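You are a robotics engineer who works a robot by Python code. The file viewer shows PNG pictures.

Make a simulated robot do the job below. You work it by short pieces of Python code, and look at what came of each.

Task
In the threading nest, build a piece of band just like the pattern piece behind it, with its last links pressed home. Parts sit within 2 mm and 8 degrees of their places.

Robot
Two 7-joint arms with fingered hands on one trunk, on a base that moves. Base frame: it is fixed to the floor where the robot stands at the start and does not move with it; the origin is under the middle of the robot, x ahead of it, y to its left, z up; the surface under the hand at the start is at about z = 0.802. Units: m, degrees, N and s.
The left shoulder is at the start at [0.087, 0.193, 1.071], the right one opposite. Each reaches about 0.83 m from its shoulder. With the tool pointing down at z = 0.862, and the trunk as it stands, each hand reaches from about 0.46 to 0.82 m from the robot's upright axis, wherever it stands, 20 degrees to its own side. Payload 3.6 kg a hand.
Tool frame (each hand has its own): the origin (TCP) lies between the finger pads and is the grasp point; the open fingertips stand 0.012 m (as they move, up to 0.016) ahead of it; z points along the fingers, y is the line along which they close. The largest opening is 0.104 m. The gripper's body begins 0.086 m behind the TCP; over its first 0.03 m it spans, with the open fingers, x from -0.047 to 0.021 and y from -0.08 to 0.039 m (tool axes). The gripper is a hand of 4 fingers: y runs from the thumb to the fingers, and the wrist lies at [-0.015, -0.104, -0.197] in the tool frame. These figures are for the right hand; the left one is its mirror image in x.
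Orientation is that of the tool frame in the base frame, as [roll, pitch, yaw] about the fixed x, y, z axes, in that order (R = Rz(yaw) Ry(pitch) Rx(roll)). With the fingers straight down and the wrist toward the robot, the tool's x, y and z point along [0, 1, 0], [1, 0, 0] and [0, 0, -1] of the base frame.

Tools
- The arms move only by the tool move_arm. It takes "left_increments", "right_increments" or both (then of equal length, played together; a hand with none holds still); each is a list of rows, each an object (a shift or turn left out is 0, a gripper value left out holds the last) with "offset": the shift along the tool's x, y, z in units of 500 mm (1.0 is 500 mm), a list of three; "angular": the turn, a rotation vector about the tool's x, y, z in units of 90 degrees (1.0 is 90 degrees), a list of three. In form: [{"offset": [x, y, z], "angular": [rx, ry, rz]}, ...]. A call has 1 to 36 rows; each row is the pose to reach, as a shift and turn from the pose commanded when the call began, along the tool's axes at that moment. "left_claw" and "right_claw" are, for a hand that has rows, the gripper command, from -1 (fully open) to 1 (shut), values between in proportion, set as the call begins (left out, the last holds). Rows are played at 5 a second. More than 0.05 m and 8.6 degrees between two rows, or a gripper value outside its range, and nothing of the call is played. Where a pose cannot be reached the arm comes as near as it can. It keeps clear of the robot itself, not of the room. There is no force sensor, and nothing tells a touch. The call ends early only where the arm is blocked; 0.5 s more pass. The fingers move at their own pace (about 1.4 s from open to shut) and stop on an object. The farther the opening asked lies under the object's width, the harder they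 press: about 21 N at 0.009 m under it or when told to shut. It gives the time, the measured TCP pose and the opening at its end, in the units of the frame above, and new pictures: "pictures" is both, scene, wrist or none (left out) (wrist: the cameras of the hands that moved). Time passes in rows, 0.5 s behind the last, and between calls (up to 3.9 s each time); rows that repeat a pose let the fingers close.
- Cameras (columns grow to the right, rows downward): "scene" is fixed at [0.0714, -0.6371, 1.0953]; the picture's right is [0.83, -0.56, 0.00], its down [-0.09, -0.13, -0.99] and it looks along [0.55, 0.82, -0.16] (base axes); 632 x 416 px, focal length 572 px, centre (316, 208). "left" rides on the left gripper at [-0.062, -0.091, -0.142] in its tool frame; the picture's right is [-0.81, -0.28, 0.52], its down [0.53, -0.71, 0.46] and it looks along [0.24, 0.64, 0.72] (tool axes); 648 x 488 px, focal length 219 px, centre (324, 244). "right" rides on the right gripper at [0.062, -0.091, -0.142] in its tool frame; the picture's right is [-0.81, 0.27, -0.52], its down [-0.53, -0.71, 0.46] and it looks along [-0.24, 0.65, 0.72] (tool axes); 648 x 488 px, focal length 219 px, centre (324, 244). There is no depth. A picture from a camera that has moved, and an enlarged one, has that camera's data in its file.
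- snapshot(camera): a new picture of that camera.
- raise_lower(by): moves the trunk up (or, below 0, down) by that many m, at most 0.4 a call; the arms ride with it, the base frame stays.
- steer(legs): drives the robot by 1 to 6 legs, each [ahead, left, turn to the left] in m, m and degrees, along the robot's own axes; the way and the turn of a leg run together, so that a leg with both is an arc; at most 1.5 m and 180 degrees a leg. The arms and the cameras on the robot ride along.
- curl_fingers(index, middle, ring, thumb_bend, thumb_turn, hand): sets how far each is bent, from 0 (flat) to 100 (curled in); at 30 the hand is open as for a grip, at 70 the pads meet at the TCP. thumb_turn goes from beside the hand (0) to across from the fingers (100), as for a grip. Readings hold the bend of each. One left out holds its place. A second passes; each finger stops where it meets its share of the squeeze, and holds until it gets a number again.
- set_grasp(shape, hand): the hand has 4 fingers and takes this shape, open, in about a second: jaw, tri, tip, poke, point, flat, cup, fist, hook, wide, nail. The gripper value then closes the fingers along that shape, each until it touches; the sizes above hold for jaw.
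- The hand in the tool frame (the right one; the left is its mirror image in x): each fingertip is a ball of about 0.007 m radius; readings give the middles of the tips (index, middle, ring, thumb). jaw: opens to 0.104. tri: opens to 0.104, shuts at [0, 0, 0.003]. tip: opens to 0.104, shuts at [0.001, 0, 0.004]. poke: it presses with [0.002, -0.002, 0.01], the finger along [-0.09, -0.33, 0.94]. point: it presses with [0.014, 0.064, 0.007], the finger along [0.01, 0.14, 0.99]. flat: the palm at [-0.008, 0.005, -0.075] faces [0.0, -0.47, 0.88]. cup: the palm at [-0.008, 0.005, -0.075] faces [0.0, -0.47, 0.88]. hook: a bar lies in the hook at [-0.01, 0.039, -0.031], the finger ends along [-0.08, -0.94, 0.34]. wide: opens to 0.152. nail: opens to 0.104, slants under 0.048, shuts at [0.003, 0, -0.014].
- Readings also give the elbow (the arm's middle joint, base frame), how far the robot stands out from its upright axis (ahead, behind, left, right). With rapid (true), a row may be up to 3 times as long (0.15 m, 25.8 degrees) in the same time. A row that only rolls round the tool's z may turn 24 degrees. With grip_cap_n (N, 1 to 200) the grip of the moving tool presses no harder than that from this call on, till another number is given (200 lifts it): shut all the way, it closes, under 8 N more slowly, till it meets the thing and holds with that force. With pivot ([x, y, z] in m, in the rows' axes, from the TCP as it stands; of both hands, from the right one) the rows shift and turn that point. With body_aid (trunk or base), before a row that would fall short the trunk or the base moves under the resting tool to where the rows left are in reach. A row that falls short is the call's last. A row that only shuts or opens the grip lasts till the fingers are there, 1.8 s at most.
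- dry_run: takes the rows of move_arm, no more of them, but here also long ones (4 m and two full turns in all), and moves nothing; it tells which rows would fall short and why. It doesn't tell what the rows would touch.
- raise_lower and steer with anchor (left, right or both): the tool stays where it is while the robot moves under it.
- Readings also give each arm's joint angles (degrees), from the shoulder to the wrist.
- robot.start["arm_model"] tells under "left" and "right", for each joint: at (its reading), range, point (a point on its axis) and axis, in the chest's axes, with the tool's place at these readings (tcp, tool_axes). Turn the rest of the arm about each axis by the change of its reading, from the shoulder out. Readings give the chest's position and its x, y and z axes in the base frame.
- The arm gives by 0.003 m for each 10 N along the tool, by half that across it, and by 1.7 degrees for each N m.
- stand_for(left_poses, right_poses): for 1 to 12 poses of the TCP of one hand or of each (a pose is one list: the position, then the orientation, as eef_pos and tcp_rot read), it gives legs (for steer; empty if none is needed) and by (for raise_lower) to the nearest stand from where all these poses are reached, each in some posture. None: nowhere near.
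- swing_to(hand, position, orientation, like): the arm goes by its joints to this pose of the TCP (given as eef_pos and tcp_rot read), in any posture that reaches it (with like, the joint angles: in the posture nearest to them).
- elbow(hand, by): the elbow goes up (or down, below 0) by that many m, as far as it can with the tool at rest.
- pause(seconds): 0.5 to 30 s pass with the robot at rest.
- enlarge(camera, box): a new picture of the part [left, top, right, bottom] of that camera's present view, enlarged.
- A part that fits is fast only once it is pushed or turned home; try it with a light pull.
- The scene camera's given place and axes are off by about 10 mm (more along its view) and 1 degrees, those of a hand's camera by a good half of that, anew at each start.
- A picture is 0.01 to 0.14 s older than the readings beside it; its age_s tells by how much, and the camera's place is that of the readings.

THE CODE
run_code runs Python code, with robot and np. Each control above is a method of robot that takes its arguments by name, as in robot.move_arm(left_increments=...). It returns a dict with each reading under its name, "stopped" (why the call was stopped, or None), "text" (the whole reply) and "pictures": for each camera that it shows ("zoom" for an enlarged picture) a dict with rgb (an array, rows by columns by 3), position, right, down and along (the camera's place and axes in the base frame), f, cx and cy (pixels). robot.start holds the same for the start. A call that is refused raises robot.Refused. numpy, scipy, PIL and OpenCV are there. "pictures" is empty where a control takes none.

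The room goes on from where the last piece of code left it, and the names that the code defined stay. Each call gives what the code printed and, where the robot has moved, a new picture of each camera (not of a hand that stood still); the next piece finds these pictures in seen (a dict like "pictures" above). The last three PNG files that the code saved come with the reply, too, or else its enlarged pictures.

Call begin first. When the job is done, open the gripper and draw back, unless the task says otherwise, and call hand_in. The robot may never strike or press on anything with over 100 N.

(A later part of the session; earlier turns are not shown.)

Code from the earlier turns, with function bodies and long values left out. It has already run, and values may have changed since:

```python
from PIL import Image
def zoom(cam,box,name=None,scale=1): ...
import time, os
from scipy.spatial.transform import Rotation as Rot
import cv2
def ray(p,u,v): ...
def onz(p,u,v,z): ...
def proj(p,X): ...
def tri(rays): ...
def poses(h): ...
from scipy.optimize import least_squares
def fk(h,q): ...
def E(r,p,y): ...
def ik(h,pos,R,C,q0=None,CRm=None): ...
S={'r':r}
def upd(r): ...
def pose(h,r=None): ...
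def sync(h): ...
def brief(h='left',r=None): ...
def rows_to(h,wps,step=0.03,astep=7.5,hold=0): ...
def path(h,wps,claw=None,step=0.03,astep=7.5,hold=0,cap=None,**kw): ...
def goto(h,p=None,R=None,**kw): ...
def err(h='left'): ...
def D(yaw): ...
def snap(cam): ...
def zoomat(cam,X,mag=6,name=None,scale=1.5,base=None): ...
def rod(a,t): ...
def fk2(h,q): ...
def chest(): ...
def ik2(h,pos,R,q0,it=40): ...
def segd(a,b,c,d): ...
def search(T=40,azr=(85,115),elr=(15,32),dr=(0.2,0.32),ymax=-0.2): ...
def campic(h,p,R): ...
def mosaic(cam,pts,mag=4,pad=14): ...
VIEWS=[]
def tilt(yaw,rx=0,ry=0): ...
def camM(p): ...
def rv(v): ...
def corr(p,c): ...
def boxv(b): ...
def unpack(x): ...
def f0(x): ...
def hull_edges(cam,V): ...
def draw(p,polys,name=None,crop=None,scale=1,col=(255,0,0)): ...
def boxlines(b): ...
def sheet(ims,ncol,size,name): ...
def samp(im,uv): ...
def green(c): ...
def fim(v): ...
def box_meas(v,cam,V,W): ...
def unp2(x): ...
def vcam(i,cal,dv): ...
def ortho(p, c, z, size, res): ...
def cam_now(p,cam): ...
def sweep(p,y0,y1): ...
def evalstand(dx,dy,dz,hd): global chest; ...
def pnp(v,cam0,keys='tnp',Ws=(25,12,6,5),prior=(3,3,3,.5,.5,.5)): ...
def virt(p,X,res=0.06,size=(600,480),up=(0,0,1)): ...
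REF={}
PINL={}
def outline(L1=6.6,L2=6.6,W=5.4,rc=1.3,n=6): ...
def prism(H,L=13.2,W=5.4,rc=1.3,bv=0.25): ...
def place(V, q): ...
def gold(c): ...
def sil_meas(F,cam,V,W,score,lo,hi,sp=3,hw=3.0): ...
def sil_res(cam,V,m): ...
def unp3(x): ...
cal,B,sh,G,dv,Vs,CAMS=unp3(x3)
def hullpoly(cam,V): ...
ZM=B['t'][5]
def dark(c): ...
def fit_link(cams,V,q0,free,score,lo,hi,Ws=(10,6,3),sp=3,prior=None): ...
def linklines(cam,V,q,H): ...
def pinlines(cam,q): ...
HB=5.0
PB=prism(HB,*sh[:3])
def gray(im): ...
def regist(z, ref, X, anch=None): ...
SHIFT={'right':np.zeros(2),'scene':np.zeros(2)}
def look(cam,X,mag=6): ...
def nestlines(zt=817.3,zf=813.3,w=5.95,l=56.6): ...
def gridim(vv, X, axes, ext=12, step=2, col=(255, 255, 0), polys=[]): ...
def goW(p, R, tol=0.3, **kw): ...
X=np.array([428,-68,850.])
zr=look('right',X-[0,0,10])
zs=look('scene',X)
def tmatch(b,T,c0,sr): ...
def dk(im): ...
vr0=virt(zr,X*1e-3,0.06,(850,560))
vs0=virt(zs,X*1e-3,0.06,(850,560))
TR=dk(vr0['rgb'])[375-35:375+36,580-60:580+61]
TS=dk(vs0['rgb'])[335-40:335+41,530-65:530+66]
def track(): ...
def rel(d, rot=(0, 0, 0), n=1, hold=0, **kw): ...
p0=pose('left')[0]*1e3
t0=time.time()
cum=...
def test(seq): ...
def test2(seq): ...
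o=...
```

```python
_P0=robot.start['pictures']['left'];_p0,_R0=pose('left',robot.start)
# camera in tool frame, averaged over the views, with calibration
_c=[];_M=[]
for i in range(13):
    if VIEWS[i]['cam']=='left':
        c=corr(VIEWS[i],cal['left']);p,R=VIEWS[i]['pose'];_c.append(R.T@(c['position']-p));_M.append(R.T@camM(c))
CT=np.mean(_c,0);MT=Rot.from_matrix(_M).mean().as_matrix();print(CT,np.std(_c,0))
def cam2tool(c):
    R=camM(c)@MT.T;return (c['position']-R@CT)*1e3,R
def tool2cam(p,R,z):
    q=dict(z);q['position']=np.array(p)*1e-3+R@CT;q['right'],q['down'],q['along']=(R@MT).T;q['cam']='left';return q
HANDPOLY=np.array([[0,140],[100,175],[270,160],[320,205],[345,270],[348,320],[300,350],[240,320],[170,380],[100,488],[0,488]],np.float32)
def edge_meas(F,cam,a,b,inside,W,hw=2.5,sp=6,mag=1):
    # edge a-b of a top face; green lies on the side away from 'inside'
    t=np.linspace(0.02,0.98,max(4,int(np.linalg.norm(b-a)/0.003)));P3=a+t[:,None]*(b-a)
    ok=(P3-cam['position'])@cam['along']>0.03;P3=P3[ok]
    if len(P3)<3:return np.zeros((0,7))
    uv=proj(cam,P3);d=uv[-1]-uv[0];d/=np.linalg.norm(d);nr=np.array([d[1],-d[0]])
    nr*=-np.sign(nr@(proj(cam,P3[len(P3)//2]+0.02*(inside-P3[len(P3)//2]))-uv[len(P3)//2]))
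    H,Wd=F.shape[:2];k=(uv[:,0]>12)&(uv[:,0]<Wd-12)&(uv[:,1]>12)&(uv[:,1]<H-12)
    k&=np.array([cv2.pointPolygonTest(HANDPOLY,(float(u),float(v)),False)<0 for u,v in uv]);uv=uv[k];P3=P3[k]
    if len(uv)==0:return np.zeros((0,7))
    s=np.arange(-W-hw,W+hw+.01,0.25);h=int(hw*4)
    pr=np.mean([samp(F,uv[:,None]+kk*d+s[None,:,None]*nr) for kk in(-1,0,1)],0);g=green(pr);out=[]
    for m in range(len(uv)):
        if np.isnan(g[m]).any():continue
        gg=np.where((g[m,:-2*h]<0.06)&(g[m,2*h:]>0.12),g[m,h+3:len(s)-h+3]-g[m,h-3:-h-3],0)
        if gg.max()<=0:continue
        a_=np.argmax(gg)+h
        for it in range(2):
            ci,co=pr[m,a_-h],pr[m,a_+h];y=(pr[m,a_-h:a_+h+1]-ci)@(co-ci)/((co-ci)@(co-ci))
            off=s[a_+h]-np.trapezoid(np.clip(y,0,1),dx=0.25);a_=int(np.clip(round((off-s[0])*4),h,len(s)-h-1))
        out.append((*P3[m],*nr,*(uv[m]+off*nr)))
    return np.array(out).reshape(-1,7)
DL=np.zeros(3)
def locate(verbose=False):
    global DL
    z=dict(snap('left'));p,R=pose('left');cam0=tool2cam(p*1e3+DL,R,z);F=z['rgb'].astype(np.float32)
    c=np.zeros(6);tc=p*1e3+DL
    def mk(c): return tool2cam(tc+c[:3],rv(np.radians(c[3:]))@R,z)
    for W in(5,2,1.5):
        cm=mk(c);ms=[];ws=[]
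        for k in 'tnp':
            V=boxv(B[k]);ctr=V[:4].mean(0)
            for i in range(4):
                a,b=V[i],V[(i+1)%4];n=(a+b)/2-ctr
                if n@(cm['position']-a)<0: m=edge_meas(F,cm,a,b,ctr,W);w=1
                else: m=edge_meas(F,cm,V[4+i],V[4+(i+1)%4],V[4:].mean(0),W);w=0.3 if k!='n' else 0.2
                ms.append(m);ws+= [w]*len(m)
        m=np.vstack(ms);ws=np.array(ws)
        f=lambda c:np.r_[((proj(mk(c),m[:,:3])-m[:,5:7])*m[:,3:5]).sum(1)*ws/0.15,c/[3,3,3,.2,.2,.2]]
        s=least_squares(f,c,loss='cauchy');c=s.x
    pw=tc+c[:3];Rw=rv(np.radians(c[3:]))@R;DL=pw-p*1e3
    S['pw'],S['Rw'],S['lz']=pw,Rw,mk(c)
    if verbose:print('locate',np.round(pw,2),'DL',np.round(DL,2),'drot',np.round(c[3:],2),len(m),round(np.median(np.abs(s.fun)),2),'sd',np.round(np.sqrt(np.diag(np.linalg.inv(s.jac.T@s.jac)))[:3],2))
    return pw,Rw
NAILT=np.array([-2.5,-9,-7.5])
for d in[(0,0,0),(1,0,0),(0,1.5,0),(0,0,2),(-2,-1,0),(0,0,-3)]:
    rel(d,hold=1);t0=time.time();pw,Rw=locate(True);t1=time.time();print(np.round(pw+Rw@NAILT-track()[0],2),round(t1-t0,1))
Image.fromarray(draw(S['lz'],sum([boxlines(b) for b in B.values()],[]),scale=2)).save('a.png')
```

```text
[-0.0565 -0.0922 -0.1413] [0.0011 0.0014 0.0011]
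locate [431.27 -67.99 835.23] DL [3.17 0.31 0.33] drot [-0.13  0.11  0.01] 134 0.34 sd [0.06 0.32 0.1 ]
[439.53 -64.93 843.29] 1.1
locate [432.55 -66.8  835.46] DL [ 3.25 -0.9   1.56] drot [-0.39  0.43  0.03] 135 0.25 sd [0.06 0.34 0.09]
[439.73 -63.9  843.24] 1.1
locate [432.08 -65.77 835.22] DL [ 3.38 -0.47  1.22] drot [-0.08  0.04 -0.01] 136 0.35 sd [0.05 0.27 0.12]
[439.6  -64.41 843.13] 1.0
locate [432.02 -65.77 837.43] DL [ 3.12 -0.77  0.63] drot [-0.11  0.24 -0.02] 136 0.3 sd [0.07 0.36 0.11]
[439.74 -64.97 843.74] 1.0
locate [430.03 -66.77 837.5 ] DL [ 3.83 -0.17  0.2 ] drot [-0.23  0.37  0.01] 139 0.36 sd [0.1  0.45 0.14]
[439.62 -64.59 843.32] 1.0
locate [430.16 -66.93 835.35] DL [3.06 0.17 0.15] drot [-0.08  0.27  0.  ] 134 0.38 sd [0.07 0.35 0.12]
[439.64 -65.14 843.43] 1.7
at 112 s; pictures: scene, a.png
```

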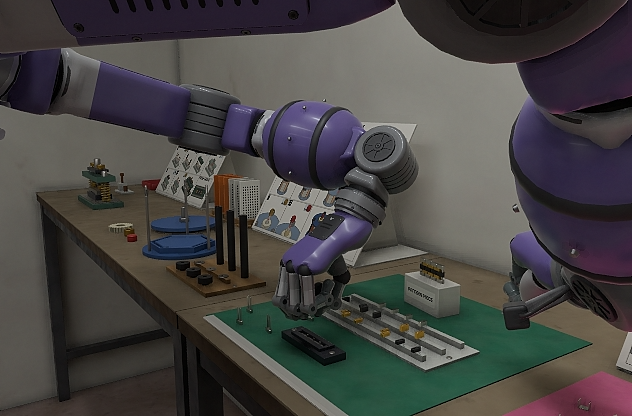

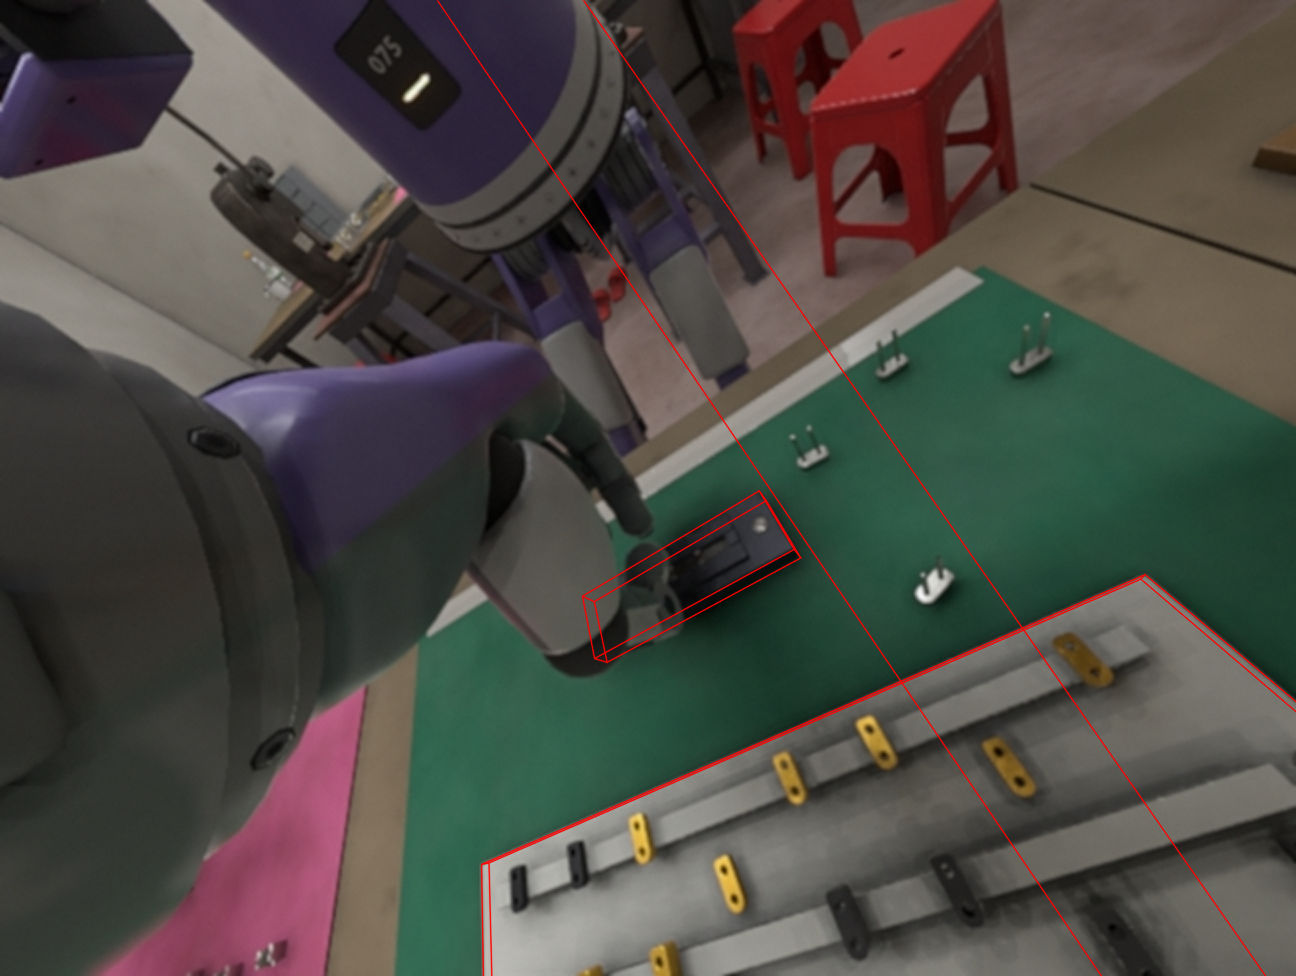

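```python
mFL=onz(CAMS[5],190,1414,ZM/1e3)*1e3;mBL=onz(CAMS[2],1273,83,ZM/1e3)*1e3;sL=onz(CAMS[5],199,1362,ZM/1e3)*1e3;sL2=onz(CAMS[5],1184,947,ZM/1e3)*1e3
mR1=onz(CAMS[5],805,0,ZM/1e3)*1e3;mR2=onz(CAMS[5],1184,167,ZM/1e3)*1e3
print(mFL,mBL,sL,sL2,mR1,mR2)
def ext(a,b,k,v0,v1): return [a+(b-a)*(v-a[k])/(b[k]-a[k]) for v in(v0,v1)]
EDG=[ext(mFL,mBL,0,365,670)+[np.array([500,400,ZM])],ext(mR1,mR2,0,365,670)+[np.array([500,-600,ZM])],ext(sL,sL2,1,110,-250)+[np.array([0,-70,ZM])]]
_HP=HANDPOLY;HANDPOLY=np.array([[-5,-5],[-4,-5],[-4,-4]],np.float32)
for e,k in zip(EDG,(1,1,0)):
    for W in(10,4):
        ms=[(c,edge_meas(fim(c),c,e[0]*1e-3,e[1]*1e-3,e[2]*1e-3,W,hw=4)) for c in CAMS if c['cam']=='left']
        def f(x):
            o=[]
            for c,m in ms:
                t=(m[:,1-k]*1e3-e[0][1-k])/(e[1][1-k]-e[0][1-k]);P_=m[:,:3].copy();P_[:,k]+=(x[0]*(1-t)+x[1]*t)*1e-3;P_[:,2]+=x[2]*1e-3
                o.append(((proj(c,P_)-m[:,5:7])*m[:,3:5]).sum(1))
            return np.r_[np.concatenate(o),x[2]*3]
        s=least_squares(f,np.zeros(3),loss='cauchy');e[0][k]+=s.x[0];e[1][k]+=s.x[1];e[0][2]+=s.x[2];e[1][2]+=s.x[2]
    print(e,len(s.fun),np.median(np.abs(s.fun)))
HANDPOLY=_HP
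def locate(verbose=False):
    global DL
    z=dict(snap('left'));p,R=pose('left');F=z['rgb'].astype(np.float32)
    c=np.zeros(6);tc=p*1e3+DL
    def mk(c): return tool2cam(tc+c[:3],rv(np.radians(c[3:]))@R,z)
    for W in(5,2,1.5):
        cm=mk(c);ms=[];ws=[]
        for k in 'tn':
            V=boxv(B[k]);ctr=V[:4].mean(0)
            for i in range(4):
                a,b=V[i],V[(i+1)%4];n=(a+b)/2-ctr
                if n@(cm['position']-a)<0: m=edge_meas(F,cm,a,b,ctr,W);w=1
                else: m=edge_meas(F,cm,V[4+i],V[4+(i+1)%4],V[4:].mean(0),W);w=0.3 if k!='n' else 0.1
                ms.append(m);ws+= [w]*len(m)
        for e in EDG:
            m=edge_meas(F,cm,e[0]*1e-3,e[1]*1e-3,e[2]*1e-3,W);ms.append(m);ws+=[0.5]*len(m)
        m=np.vstack(ms);ws=np.array(ws)
        f=lambda c:np.r_[((proj(mk(c),m[:,:3])-m[:,5:7])*m[:,3:5]).sum(1)*ws/0.15,c/[3,3,3,.2,.2,.2]]
        s=least_squares(f,c,loss='cauchy');c=s.x
    pw=tc+c[:3];Rw=rv(np.radians(c[3:]))@R;DL=pw-p*1e3
    S['pw'],S['Rw'],S['lz']=pw,Rw,mk(c)
    if verbose:print('locate',np.round(pw,2),'DL',np.round(DL,2),'drot',np.round(c[3:],2),len(m),round(np.median(np.abs(s.fun)),2),'sd',np.round(np.sqrt(np.diag(np.linalg.inv(s.jac.T@s.jac)))[:3],2))
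    return pw,Rw
for d in[(0,0,0),(1,0,0),(0,1.5,0),(0,0,2),(-2,-1,0),(0,0,-3)]:
    rel(d,hold=1);pw,Rw=locate(True);print(np.round(pw+Rw@NAILT-track()[0],2))
def lookL(X,mag=6):
    z=zoomat('left',np.array(X)*1e-3,mag,base=S['lz']);return tool2cam(S['pw'],S['Rw'],z)
def T2W(t): return S['pw']+S['Rw']@np.array(t,float)
def circ(cam,C,r):
    a=np.linspace(0,2*np.pi,50)[:,None];d=C*1e-3-cam['position'];d/=np.linalg.norm(d);u=np.cross(d,[0,0,1]);u/=np.linalg.norm(u);v=np.cross(d,u)
    return (C+r*(np.cos(a)*u+np.sin(a)*v))*1e-3
def tipsW():
    ft=np.array(S['r']['left_fingertips'])*1e3;return T2W(ft[0]),T2W(ft[3])
def three(X,polyf=lambda c:[],res=0.06,size=(560,460),name='a.png',Xr=None,cams=('right','scene','left')):
    X=np.array(X,float);zs=[lookL(X) if c=='left' else look(c,X if Xr is None or c!='right' else Xr) for c in cams]
    vs=[virt(z,X*1e-3,res,size) for z in zs];S['vs']=vs;S['zs']=zs
    if name:sheet([draw(v,polyf(v)) for v in vs],len(vs),size,name)
    return vs
ti,tt=tipsW();print(ti,tt)
vs=three((ti+tt)/2,lambda c:[circ(c,ti,7),circ(c,tt,7)],res=0.07)
```

```text
[362.8166 113.7964 803.7306] [730.7564 116.3565 803.7306] [371.6352 109.3209 803.7306] [ 372.5317 -124.5872  803.7306] [ 690.8611 -251.4688  803.7306] [ 524.729  -251.2941  803.7306]
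[array([365.    , 115.6116, 803.0935]), array([670.    , 116.5384, 803.0935]), array([500.    , 400.    , 803.7306])] 558 0.28405037731115534
[array([ 365.    , -252.6048,  803.2992]), array([ 670.    , -250.8908,  803.2992]), array([ 500.    , -600.    ,  803.7306])] 680 0.1500291687056956
[array([371.6568, 110.    , 804.4076]), array([ 372.8761, -250.    ,  804.4076]), array([  0.    , -70.    , 803.7306])] 768 0.36155506363605083
locate [430.19 -66.7  835.33] DL [3.19 0.5  0.23] drot [-0.26  0.54  0.04] 260 0.53 sd [0.03 0.08 0.05]
[439.82 -64.73 843.6 ]
locate [431.58 -66.29 835.28] DL [ 2.38 -0.09  0.88] drot [-0.26  0.57  0.05] 262 0.49 sd [0.03 0.07 0.05]
[439.88 -65.7  844.  ]
locate [431.32 -64.96 835.44] DL [ 3.72 -0.16  0.74] drot [-0.28  0.62  0.02] 263 0.49 sd [0.03 0.07 0.05]
[439.87 -64.69 843.62]
locate [430.88 -64.58 836.5 ] DL [ 2.78  1.42 -0.3 ] drot [-0.24  0.53  0.06] 260 0.57 sd [0.03 0.08 0.05]
[439.89 -64.78 843.63]
locate [429.1  -65.89 836.66] DL [2.9  0.51 1.16] drot [-0.23  0.6  -0.03] 266 0.49 sd [0.03 0.07 0.05]
[439.78 -64.95 843.61]
locate [429.45 -65.22 834.28] DL [ 2.15  0.18 -0.42] drot [-0.28  0.57 -0.01] 258 0.53 sd [0.03 0.07 0.05]
[439.85 -64.65 843.5 ]
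[419.4854 -61.7142 847.6401] [440.498  -62.474  849.0376]
at 115 s; pictures: scene, a.png
```

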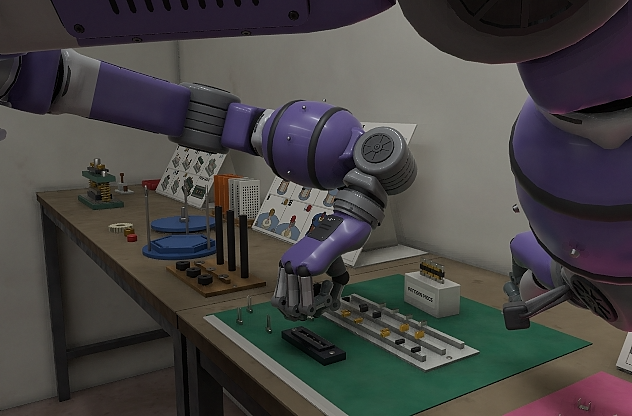

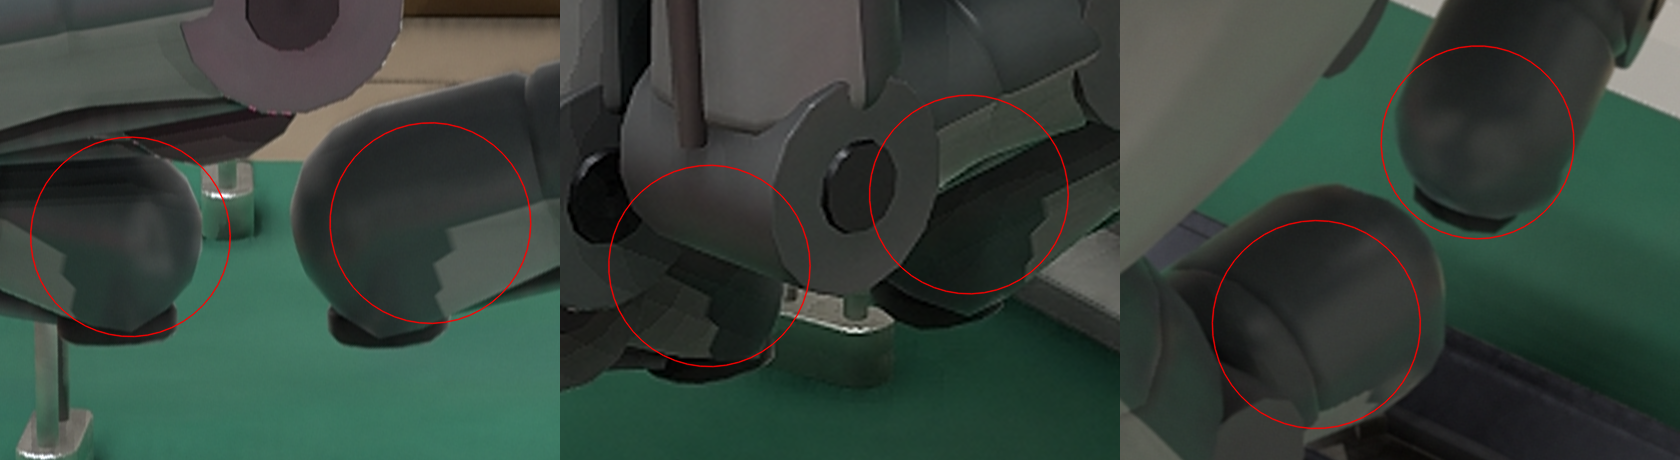

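```python
def W2T(X): return S['Rw'].T@(np.array(X)-S['pw'])
def fitball(pts,c0):
    rs=[ray(vs[k],u,v) for k,u,v in pts]
    s=least_squares(lambda x:[np.linalg.norm(np.cross(x[:3]-o*1e3,d))-x[3] for o,d in rs],np.r_[c0,7]);return s.x,np.round(s.fun,2)
bi,e=fitball([(0,202,232),(0,196,190),(0,175,163),(0,190,280),(0,172,303),(2,276,125),(2,280,165),(2,300,195),(2,345,215),(2,400,212),(2,440,185)],ti);print(bi,e,W2T(bi[:3]))
bt,e=fitball([(0,293,215),(0,300,175),(0,320,143),(0,300,262),(0,318,295),(2,220,184),(2,280,200),(2,315,240),(2,326,290),(2,320,350),(1,880-560,270)],tt);print(bt,e,W2T(bt[:3]))
ni,e=tri([ray(vs[0],177,325),ray(vs[2],330,218),ray(vs[1],773-560,352)]);print(ni*1e3,np.array(e)*1e3,W2T(ni*1e3))
nt,e=tri([ray(vs[0],328,327),ray(vs[1],875-560,298)]);print(nt*1e3,np.array(e)*1e3,W2T(nt*1e3))
# closing path of the fingers
r=rel((0,0,0),claw=1,hold=3,cap=5);brief();locate(True)
three((ti+tt)/2-[2,0,0],res=0.07,name='a.png')
r=rel((0,0,0),claw=0.72,hold=3);brief();locate(True)
three((ti+tt)/2-[2,0,0],res=0.07,name='b.png')
```

```text
[417.8187 -61.8108 847.9693   6.8452] [-0.16  0.1  -0.   -0.12 -0.11 -0.17  0.19  0.28 -0.03 -0.03  0.05] [ -3.5155  11.6689 -13.6214]
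[438.9772 -62.4994 849.7753   8.1341] [-0.07 -0.11 -0.26  0.18  0.4  -0.12  0.31  0.23 -0.11  0.1  -0.54] [ -2.6866  -9.4755 -15.5305]
[422.8532 -62.899  841.3698] [0.1933 0.8657 1.0128] [-2.3789  6.6103 -7.0485]
[433.4775 -61.2125 841.5925] [0.624 0.624] [-3.9934 -4.024  -7.3187]
left t 117.0 pos [0.4274, -0.0653, 0.8348] rot [-179.7, 0.4, -89.6] w 0.0 tips [-0.004, 0.0048, -0.0139] [-0.0022, -0.0076, -0.0165] stop None
locate [429.62 -65.11 834.29] DL [ 2.22  0.19 -0.51] drot [-0.26  0.52  0.03] 259 0.53 sd [0.03 0.07 0.05]
left t 118.5 pos [0.4274, -0.0653, 0.8347] rot [-179.7, 0.4, -89.6] w 0.0148 tips [-0.0026, 0.0154, -0.0144] [-0.0021, -0.0148, -0.0142] stop None
locate [429.59 -65.14 834.26] DL [ 2.19  0.16 -0.44] drot [-0.26  0.51  0.03] 260 0.58 sd [0.03 0.07 0.05]
at 119 s; pictures: scene, left, a.png, b.png
```

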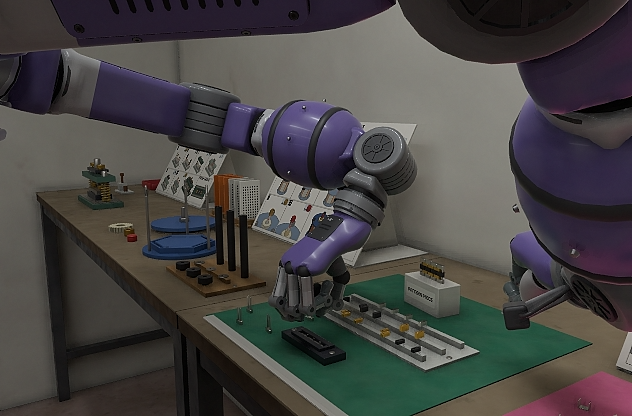

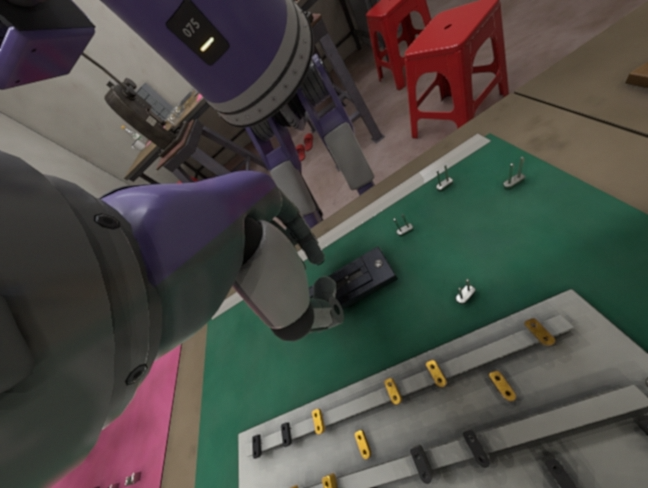

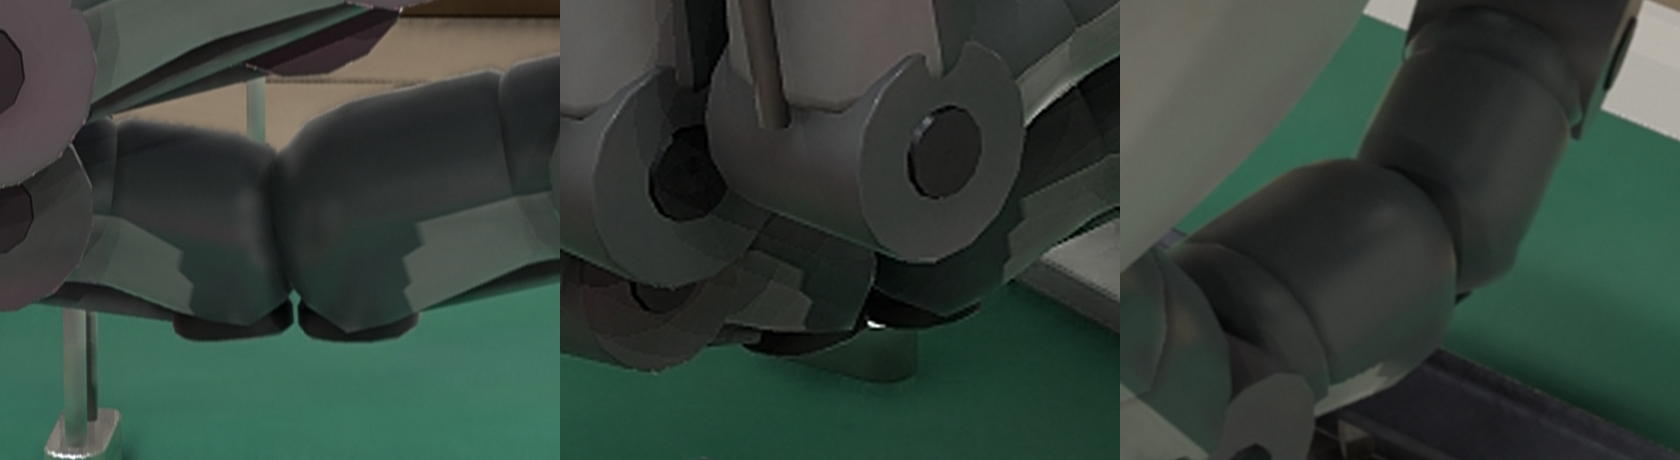

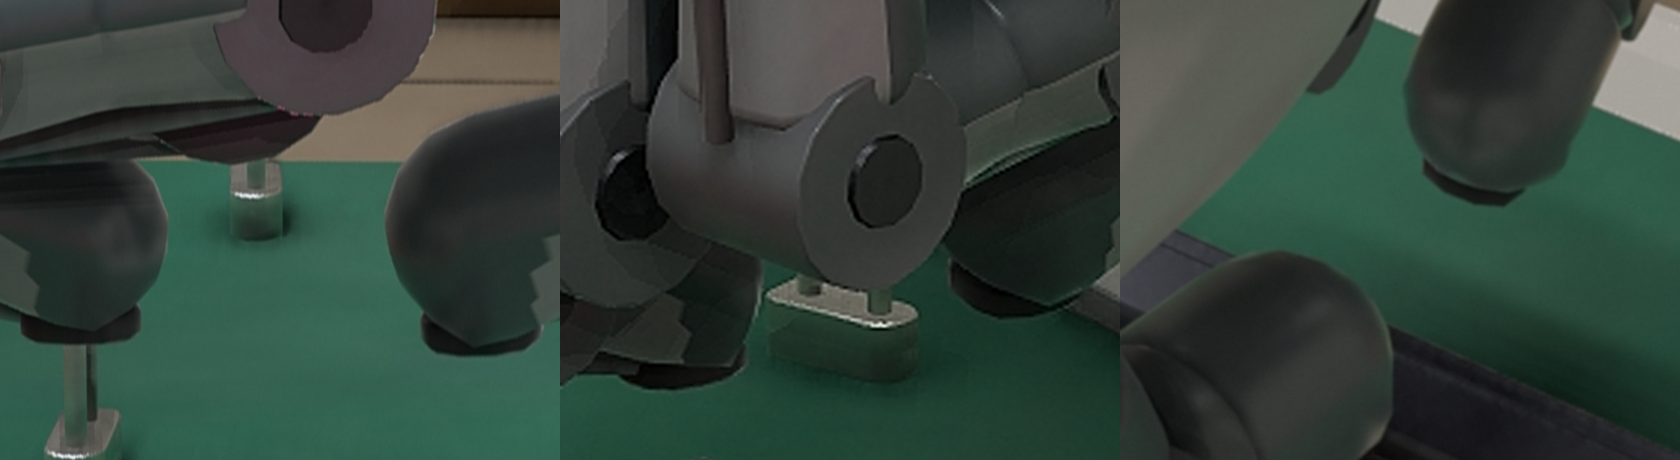

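```python
def sideview(name,X,res=0.11,size=(900,480)):
    zr=look('right',X-[0,0,8],mag=3.5) if False else None
    v=mosaic('right',[X*1e-3+[a,0,b] for a in(-0.05,0.05) for b in(-0.02,0.03)],mag=6,pad=2)
    for k in('position','right','down','along'):v[k]=REF['right'][k]
    v['cx']+=SHIFT['right'][0]*6;v['cy']+=SHIFT['right'][1]*6
    return gridim(virt(v,X*1e-3,res,size),X,([1,0,0],[0,0,1]),50,5)
r=rel((0,0,0),claw=0.9,hold=3);locate();X=T2W([-3.1,1,-6.3]);a=sideview('a',X)
r=rel((0,0,20));upd(robot.set_grasp(shape='tip',hand='left'));r=rel((0,0,0),claw=0.93,hold=8);brief();print(r['left_fingertips']);locate(True)
X=T2W([-1,1,11]);b=sideview('a',X)
sheet([a,b],2,(900,480),'a.png')
three(X+[0,0,7],res=0.09,name='b.png')
```

```text
left t 129.1 pos [0.4259, -0.064, 0.8536] rot [-179.7, 0.4, -89.6] w 0.064 tips [0.0001, 0.0557, 0.0042] [0.0002, -0.0193, 0.0033] stop None
[[0.0001, 0.0557, 0.0042], [0.0079, -0.0043, -0.0472], [0.0247, -0.0066, -0.0547], [0.0002, -0.0193, 0.0033]]
locate [429.95 -64.21 853.43] DL [ 4.05 -0.21 -0.17] drot [-0.24  0.52  0.03] 287 0.5 sd [0.04 0.08 0.05]
at 134 s; pictures: scene, left, a.png, b.png
```

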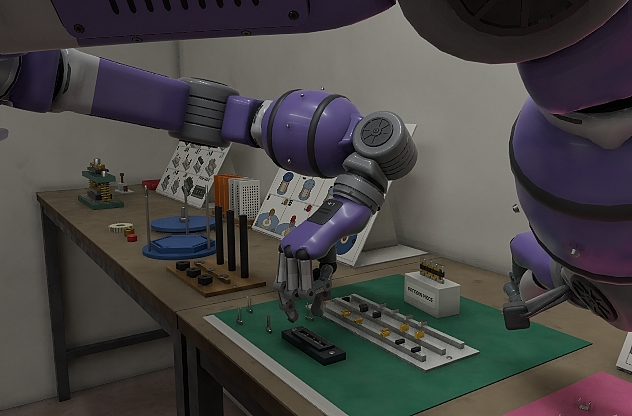

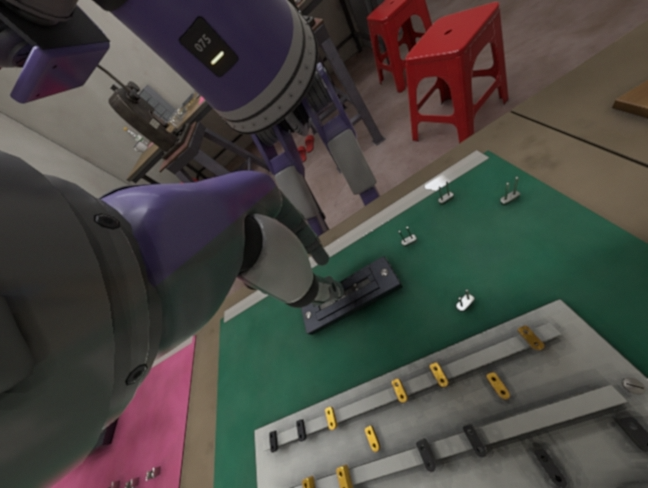

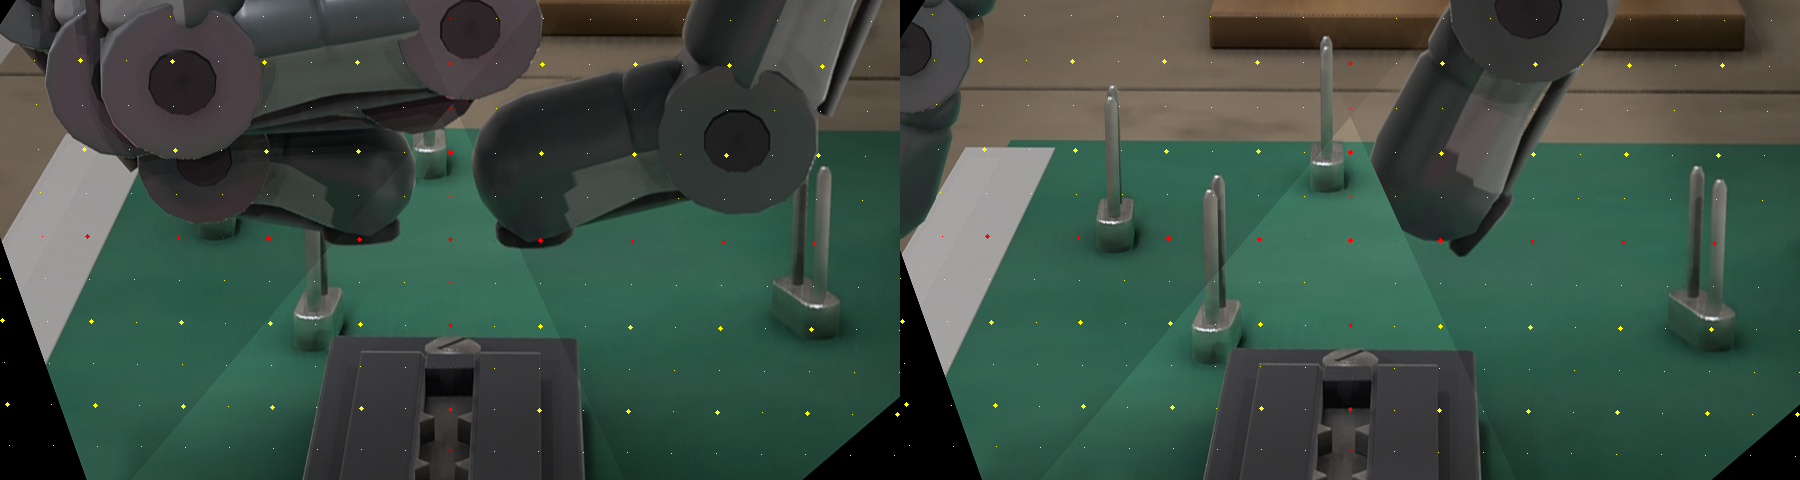

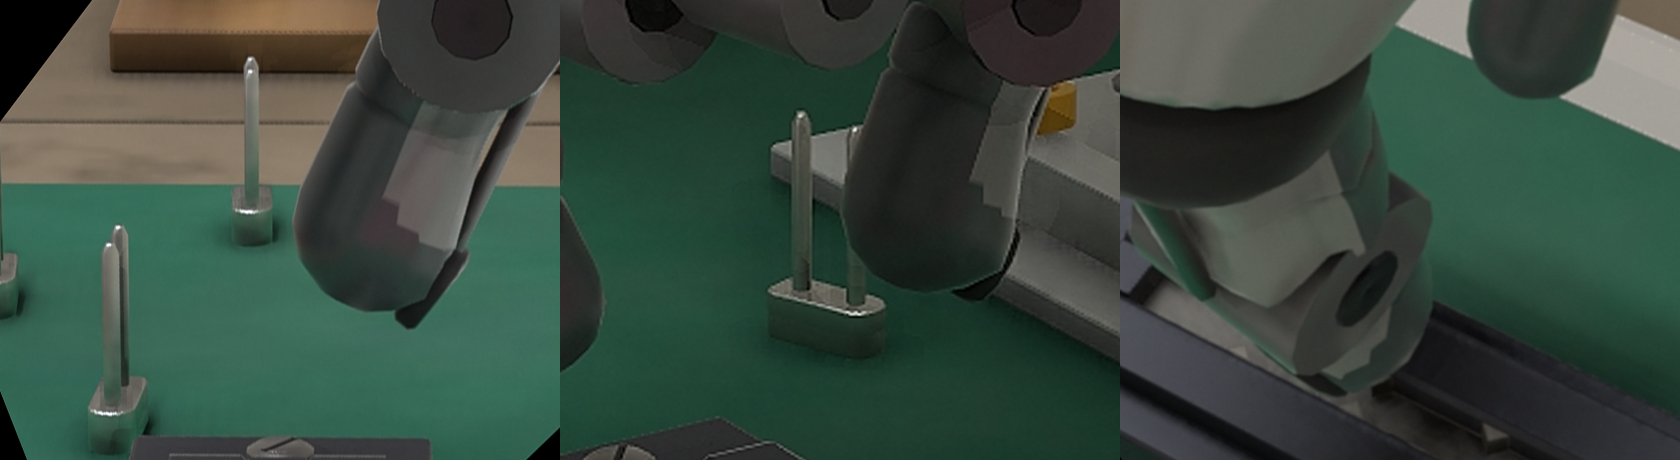

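```python
r=upd(robot.pause(seconds=1));print(r['text'])
for c in(0.93,0.5,0.9):
    r=rel((0,0,0),claw=c,hold=8);brief();print(r['left_bend'])
```

```text
time_s: 135.2
left_eef_pos: [0.4259, -0.0641, 0.8536]
left_tcp_rot: [-179.7, 0.4, -89.6]
left_gripper_width: 0.0034
left_shape: tip
left_bend: [67.0, 93.0, 95.0, 69.0, 100.0]
left_fingertips: [[-0.0009, 0.0092, 0.0038], [0.0088, -0.0037, -0.0472], [0.0247, -0.0066, -0.0547], [0.0002, -0.0101, 0.0021]]
left_joint angles: [105.7, 29.3, -89.3, 84.2, 112.8, -97.7, -112.1]
left_elbow: [0.3925, 0.1706, 1.0875]
right_eef_pos: [0.5852, -0.2653, 0.8821]
right_tcp_rot: [145.2, 12.0, 145.9]
right_gripper_width: 0.0
right_shape: fist
right_bend: [100.0, 100.0, 100.0, 86.0, 85.0]
right_fingertips: [[0.0051, -0.0055, -0.0578], [-0.0087, -0.0075, -0.0581], [-0.0246, -0.0097, -0.0617], [0.0195, 0.0177, -0.0195]]
right_joint angles: [128.4, 31.0, -144.4, 76.6, 59.6, 38.2, 25.9]
right_elbow: [0.2553, -0.4707, 1.1771]
trunk travel left (down, up): [-0.389, 0.147]
robot x, y, heading: [-0.0171, -0.0695, -11.5]
stands out: [0.658, 0.261, 0.385, 0.415]
chest position: [0.0387, -0.0817, 1.1659]
chest axes: [[0.8561, -0.176, -0.4859], [0.2014, 0.9795, 0.0], [0.476, -0.0978, 0.874]]
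left t 137.0 pos [0.4259, -0.0641, 0.8536] rot [-179.7, 0.4, -89.6] w 0.0034 tips [-0.0009, 0.0092, 0.0038] [0.0002, -0.0101, 0.0021] stop None
[67.0, 93.0, 95.0, 69.0, 100.0]
left t 139.6 pos [0.4259, -0.064, 0.8536] rot [-179.7, 0.4, -89.6] w 0.0238 tips [0.0004, 0.0198, 0.0036] [-0.0001, -0.0205, 0.0031] stop None
[59.0, 93.0, 95.0, 61.0, 100.0]
left t 142.2 pos [0.4259, -0.064, 0.8536] rot [-179.7, 0.4, -89.6] w 0.0069 tips [-0.0006, 0.0099, 0.0034] [0.0005, -0.0103, 0.0027] stop None
[68.0, 93.0, 95.0, 68.0, 100.0]
at 142 s; pictures: scene, left
```

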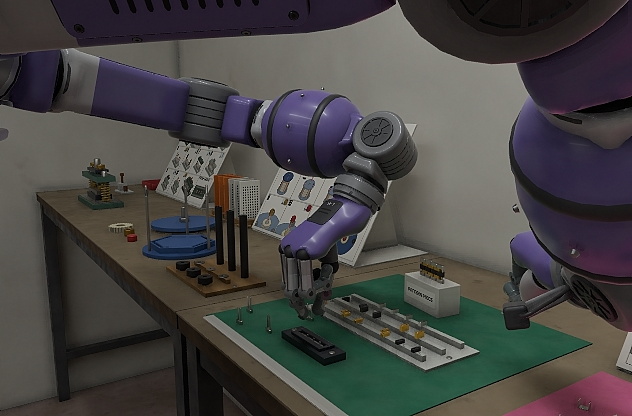

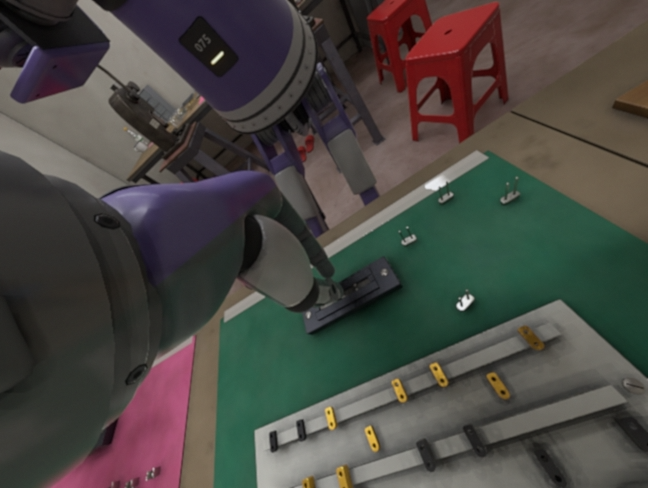

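```python
locate(True);X=T2W([0,1,11]);a=sideview('a',X)
vs=three(X+[0,0,7],res=0.07,name='b.png');v_open=vs;pose_open=(S['pw'].copy(),S['Rw'].copy())
r=rel((0,0,0),claw=1,hold=8);brief();locate();b=sideview('a',X)
sheet([a,b],2,(900,480),'a.png')
```

```text
locate [429.93 -64.19 853.4 ] DL [ 4.03 -0.19 -0.2 ] drot [-0.24  0.52  0.03] 286 0.47 sd [0.04 0.08 0.05]
left t 144.4 pos [0.4259, -0.064, 0.8536] rot [-179.7, 0.4, -89.6] w 0.0002 tips [-0.0002, 0.0064, 0.0034] [0.0001, -0.0054, 0.0032] stop None
at 144 s; pictures: scene, left, b.png, a.png
```

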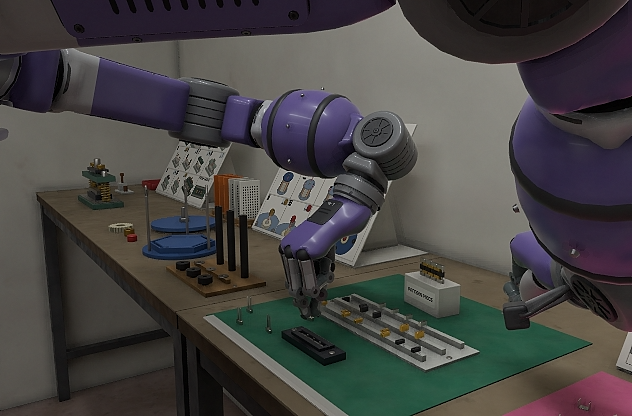

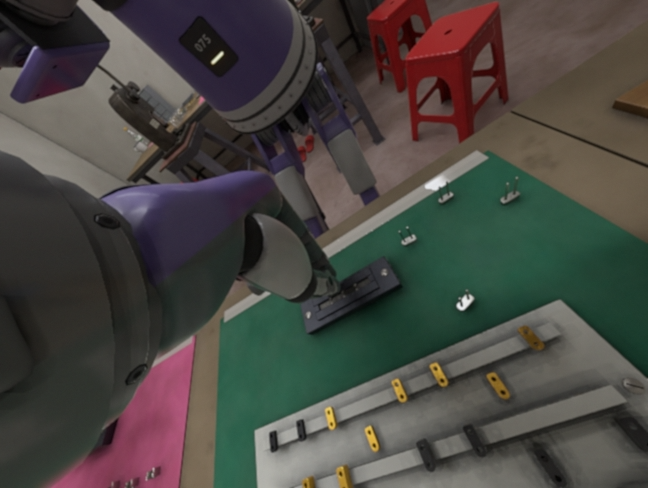

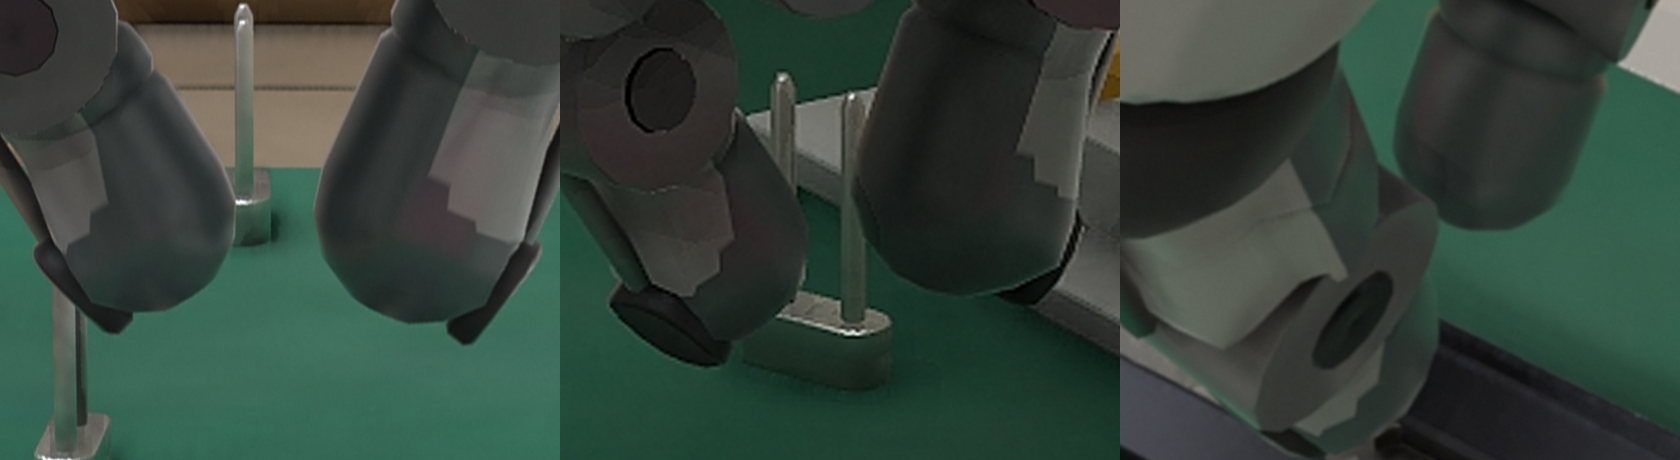

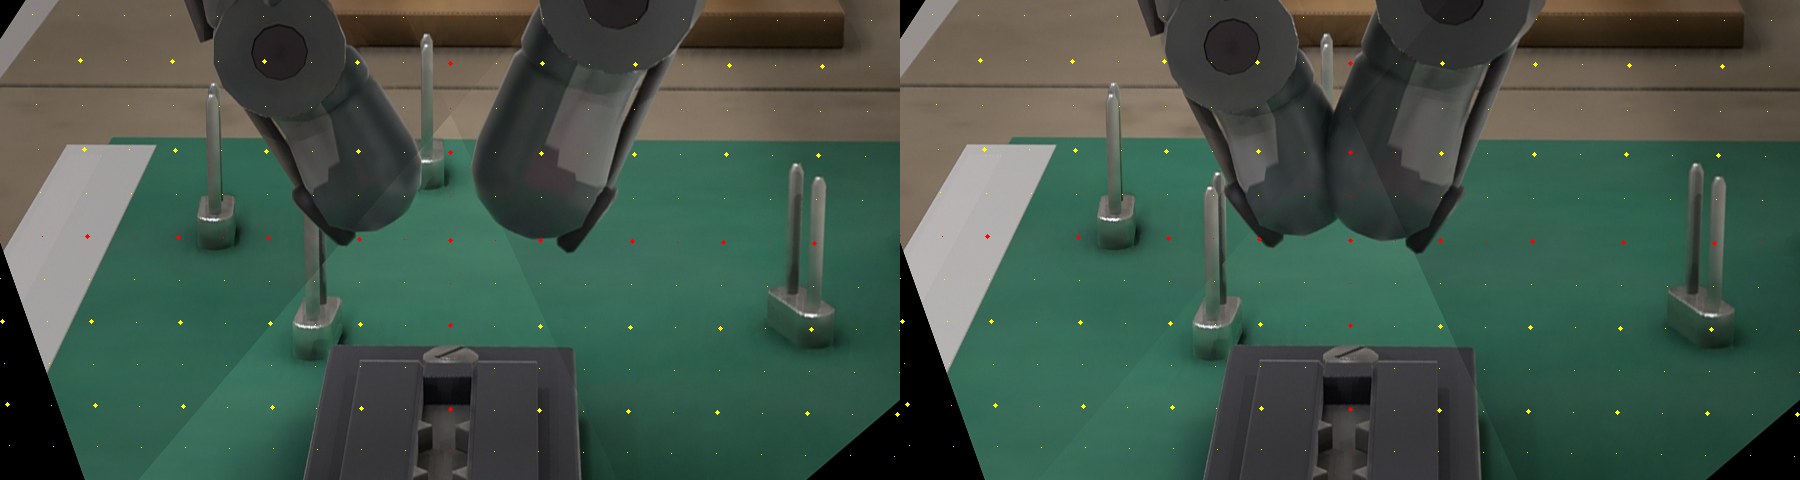

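```python
vs=v_open
bi,e=fitball([(0,235,215),(0,228,175),(0,225,262),(0,197,297),(0,155,312),(1,246,250),(1,240,205),(1,235,295),(1,205,325),(2,275,150),(2,282,185),(2,320,220),(2,365,230),(2,420,210)],T2W([0,11,3]));print(e,W2T(bi[:3]),bi[3])
bt,e=fitball([(0,314,205),(0,322,165),(0,322,250),(0,355,298),(0,410,323),(1,293,180),(1,302,228),(1,340,275),(1,400,295)],T2W([0,-9,3]));print(e,W2T(bt[:3]),bt[3])
def delta(tp,Xw,R):
    pw,Rw=S['pw'],S['Rw'];rot=np.degrees(Rot.from_matrix(R@Rw.T).as_rotvec()) if R is not None else np.zeros(3)
    Rn=Rw if R is None else R
    return np.array(Xw,float)-Rn@np.array(tp,float)-pw,rot
def moveW(tp,Xw,R=None,step=20,astep=7,hold=1,**kw):
    d,rot=delta(tp,Xw,R);n=int(max(1,np.ceil(np.linalg.norm(d)/step),np.ceil(np.linalg.norm(rot)/astep)))
    r=rel(d,rot,n=n,hold=hold,**kw);locate();return r
def servo(tp,Xw,R=None,tol=(0.35,0.35,0.5),rtol=0.6,N=10,verbose=True):
    for k in range(N+1):
        e=np.array(Xw,float)-T2W(tp);rot=delta(tp,Xw,R)[1]
        if (np.all(np.abs(e)<tol) and np.linalg.norm(rot)<rtol) or k==N:break
        if np.linalg.norm(rot)>=rtol: moveW(tp,Xw,R)
        else: rel(e,n=int(max(1,np.ceil(np.linalg.norm(e)/10))),hold=1);locate()
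    if verbose:print('servo',k,'err',np.round(-e,2),'rot',np.round(-rot,2))
    return e
TIPC=np.array([-0.8,1.6,3.0])
q=PINL[3];Rg=D(q[3])
r=rel((0,0,0),claw=0.75,hold=5);brief()
moveW(TIPC,[q[0],q[1],ZM+45],Rg);servo(TIPC,[q[0],q[1],ZM+36],Rg);locate(True)
pl=lambda c,q=q:linklines(c,PB,q,HB)+pinlines(c,q)
three([q[0],q[1],ZM+22],lambda c:pl(c)+[circ(c,T2W(TIPC),0.5)],res=0.09,size=(560,560))
```

```text
[-0.05  0.2  -0.    0.16  0.08 -0.15  0.07  0.05  0.02 -0.21  0.08 -0.05 -0.11 -0.08] [-1.162  10.715   3.6216] 6.536272306353561
[-0.01  0.05 -0.05  0.02 -0.   -0.05  0.02  0.05 -0.02] [ 0.263  -9.3602  2.3099] 8.037555824476462
left t 146.4 pos [0.4259, -0.064, 0.8536] rot [-179.7, 0.4, -89.6] w 0.013 tips [-0.0005, 0.0126, 0.0044] [0.0001, -0.0136, 0.0032] stop None
servo 2 err [ 0.29 -0.25  0.05] rot [ 0.26 -0.3   0.03]
locate [409.9    6.38 842.79] DL [ 4.2  -1.52  2.29] drot [ 0.09  0.41 -0.13] 273 0.34 sd [0.04 0.04 0.06]
at 149 s; pictures: scene, left, a.png
```

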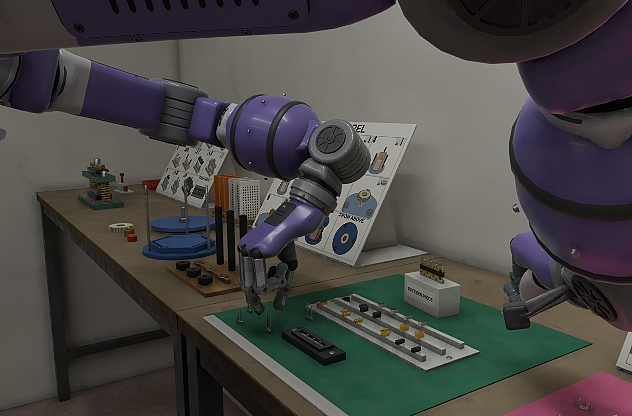

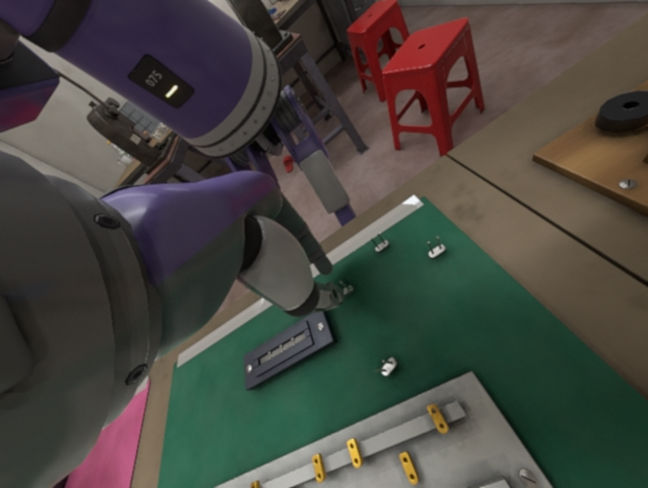

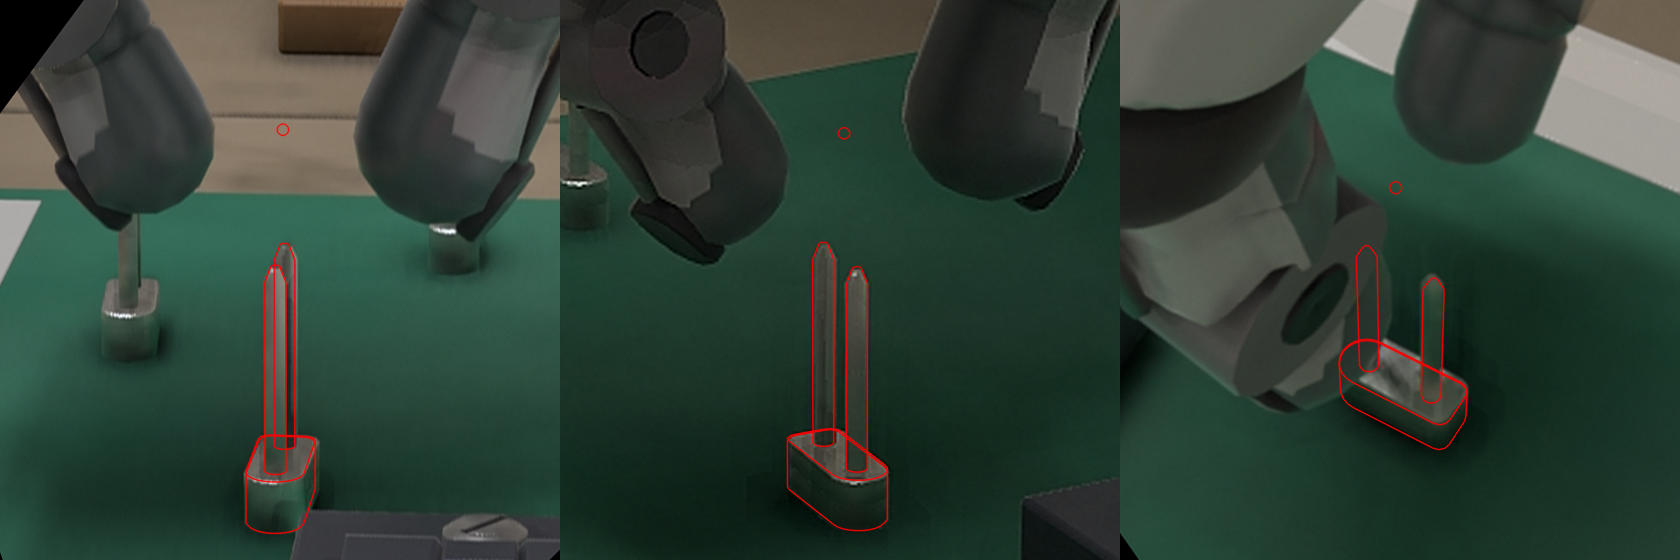

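```python
TIPC=np.array([-0.5,1.6,3.0])
moveW(TIPC,[q[0],q[1],ZM+17],Rg,step=8);servo(TIPC,[q[0],q[1],ZM+15],Rg,tol=(0.4,0.35,0.6))
r=rel((0,0,0),claw=0.88,hold=4);brief()
three([q[0],q[1],ZM+12],pl,res=0.07,size=(560,480),name='a.png')
r=rel((0,0,0),claw=1,hold=8,cap=5);brief();locate(True)
three([q[0],q[1],ZM+12],pl,res=0.07,size=(560,480),name='b.png')
```

```text
servo 3 err [-0.21  0.22 -0.43] rot [0.09 0.35 0.04]
left t 153.1 pos [0.407, 0.0082, 0.8205] rot [179.9, 0.0, -92.1] w 0.0042 tips [-0.0007, 0.0108, 0.0044] [0.0, -0.0106, 0.0039] stop None
left t 155.5 pos [0.407, 0.0082, 0.8205] rot [179.9, 0.0, -92.1] w 0.0 tips [-0.0012, 0.0048, 0.0037] [-0.0002, -0.0061, 0.0035] stop None
locate [409.48   7.17 821.33] DL [ 2.48 -1.03  0.83] drot [0.09 0.25 0.07] 212 0.26 sd [0.02 0.06 0.07]
at 156 s; pictures: scene, left, a.png, b.png
```

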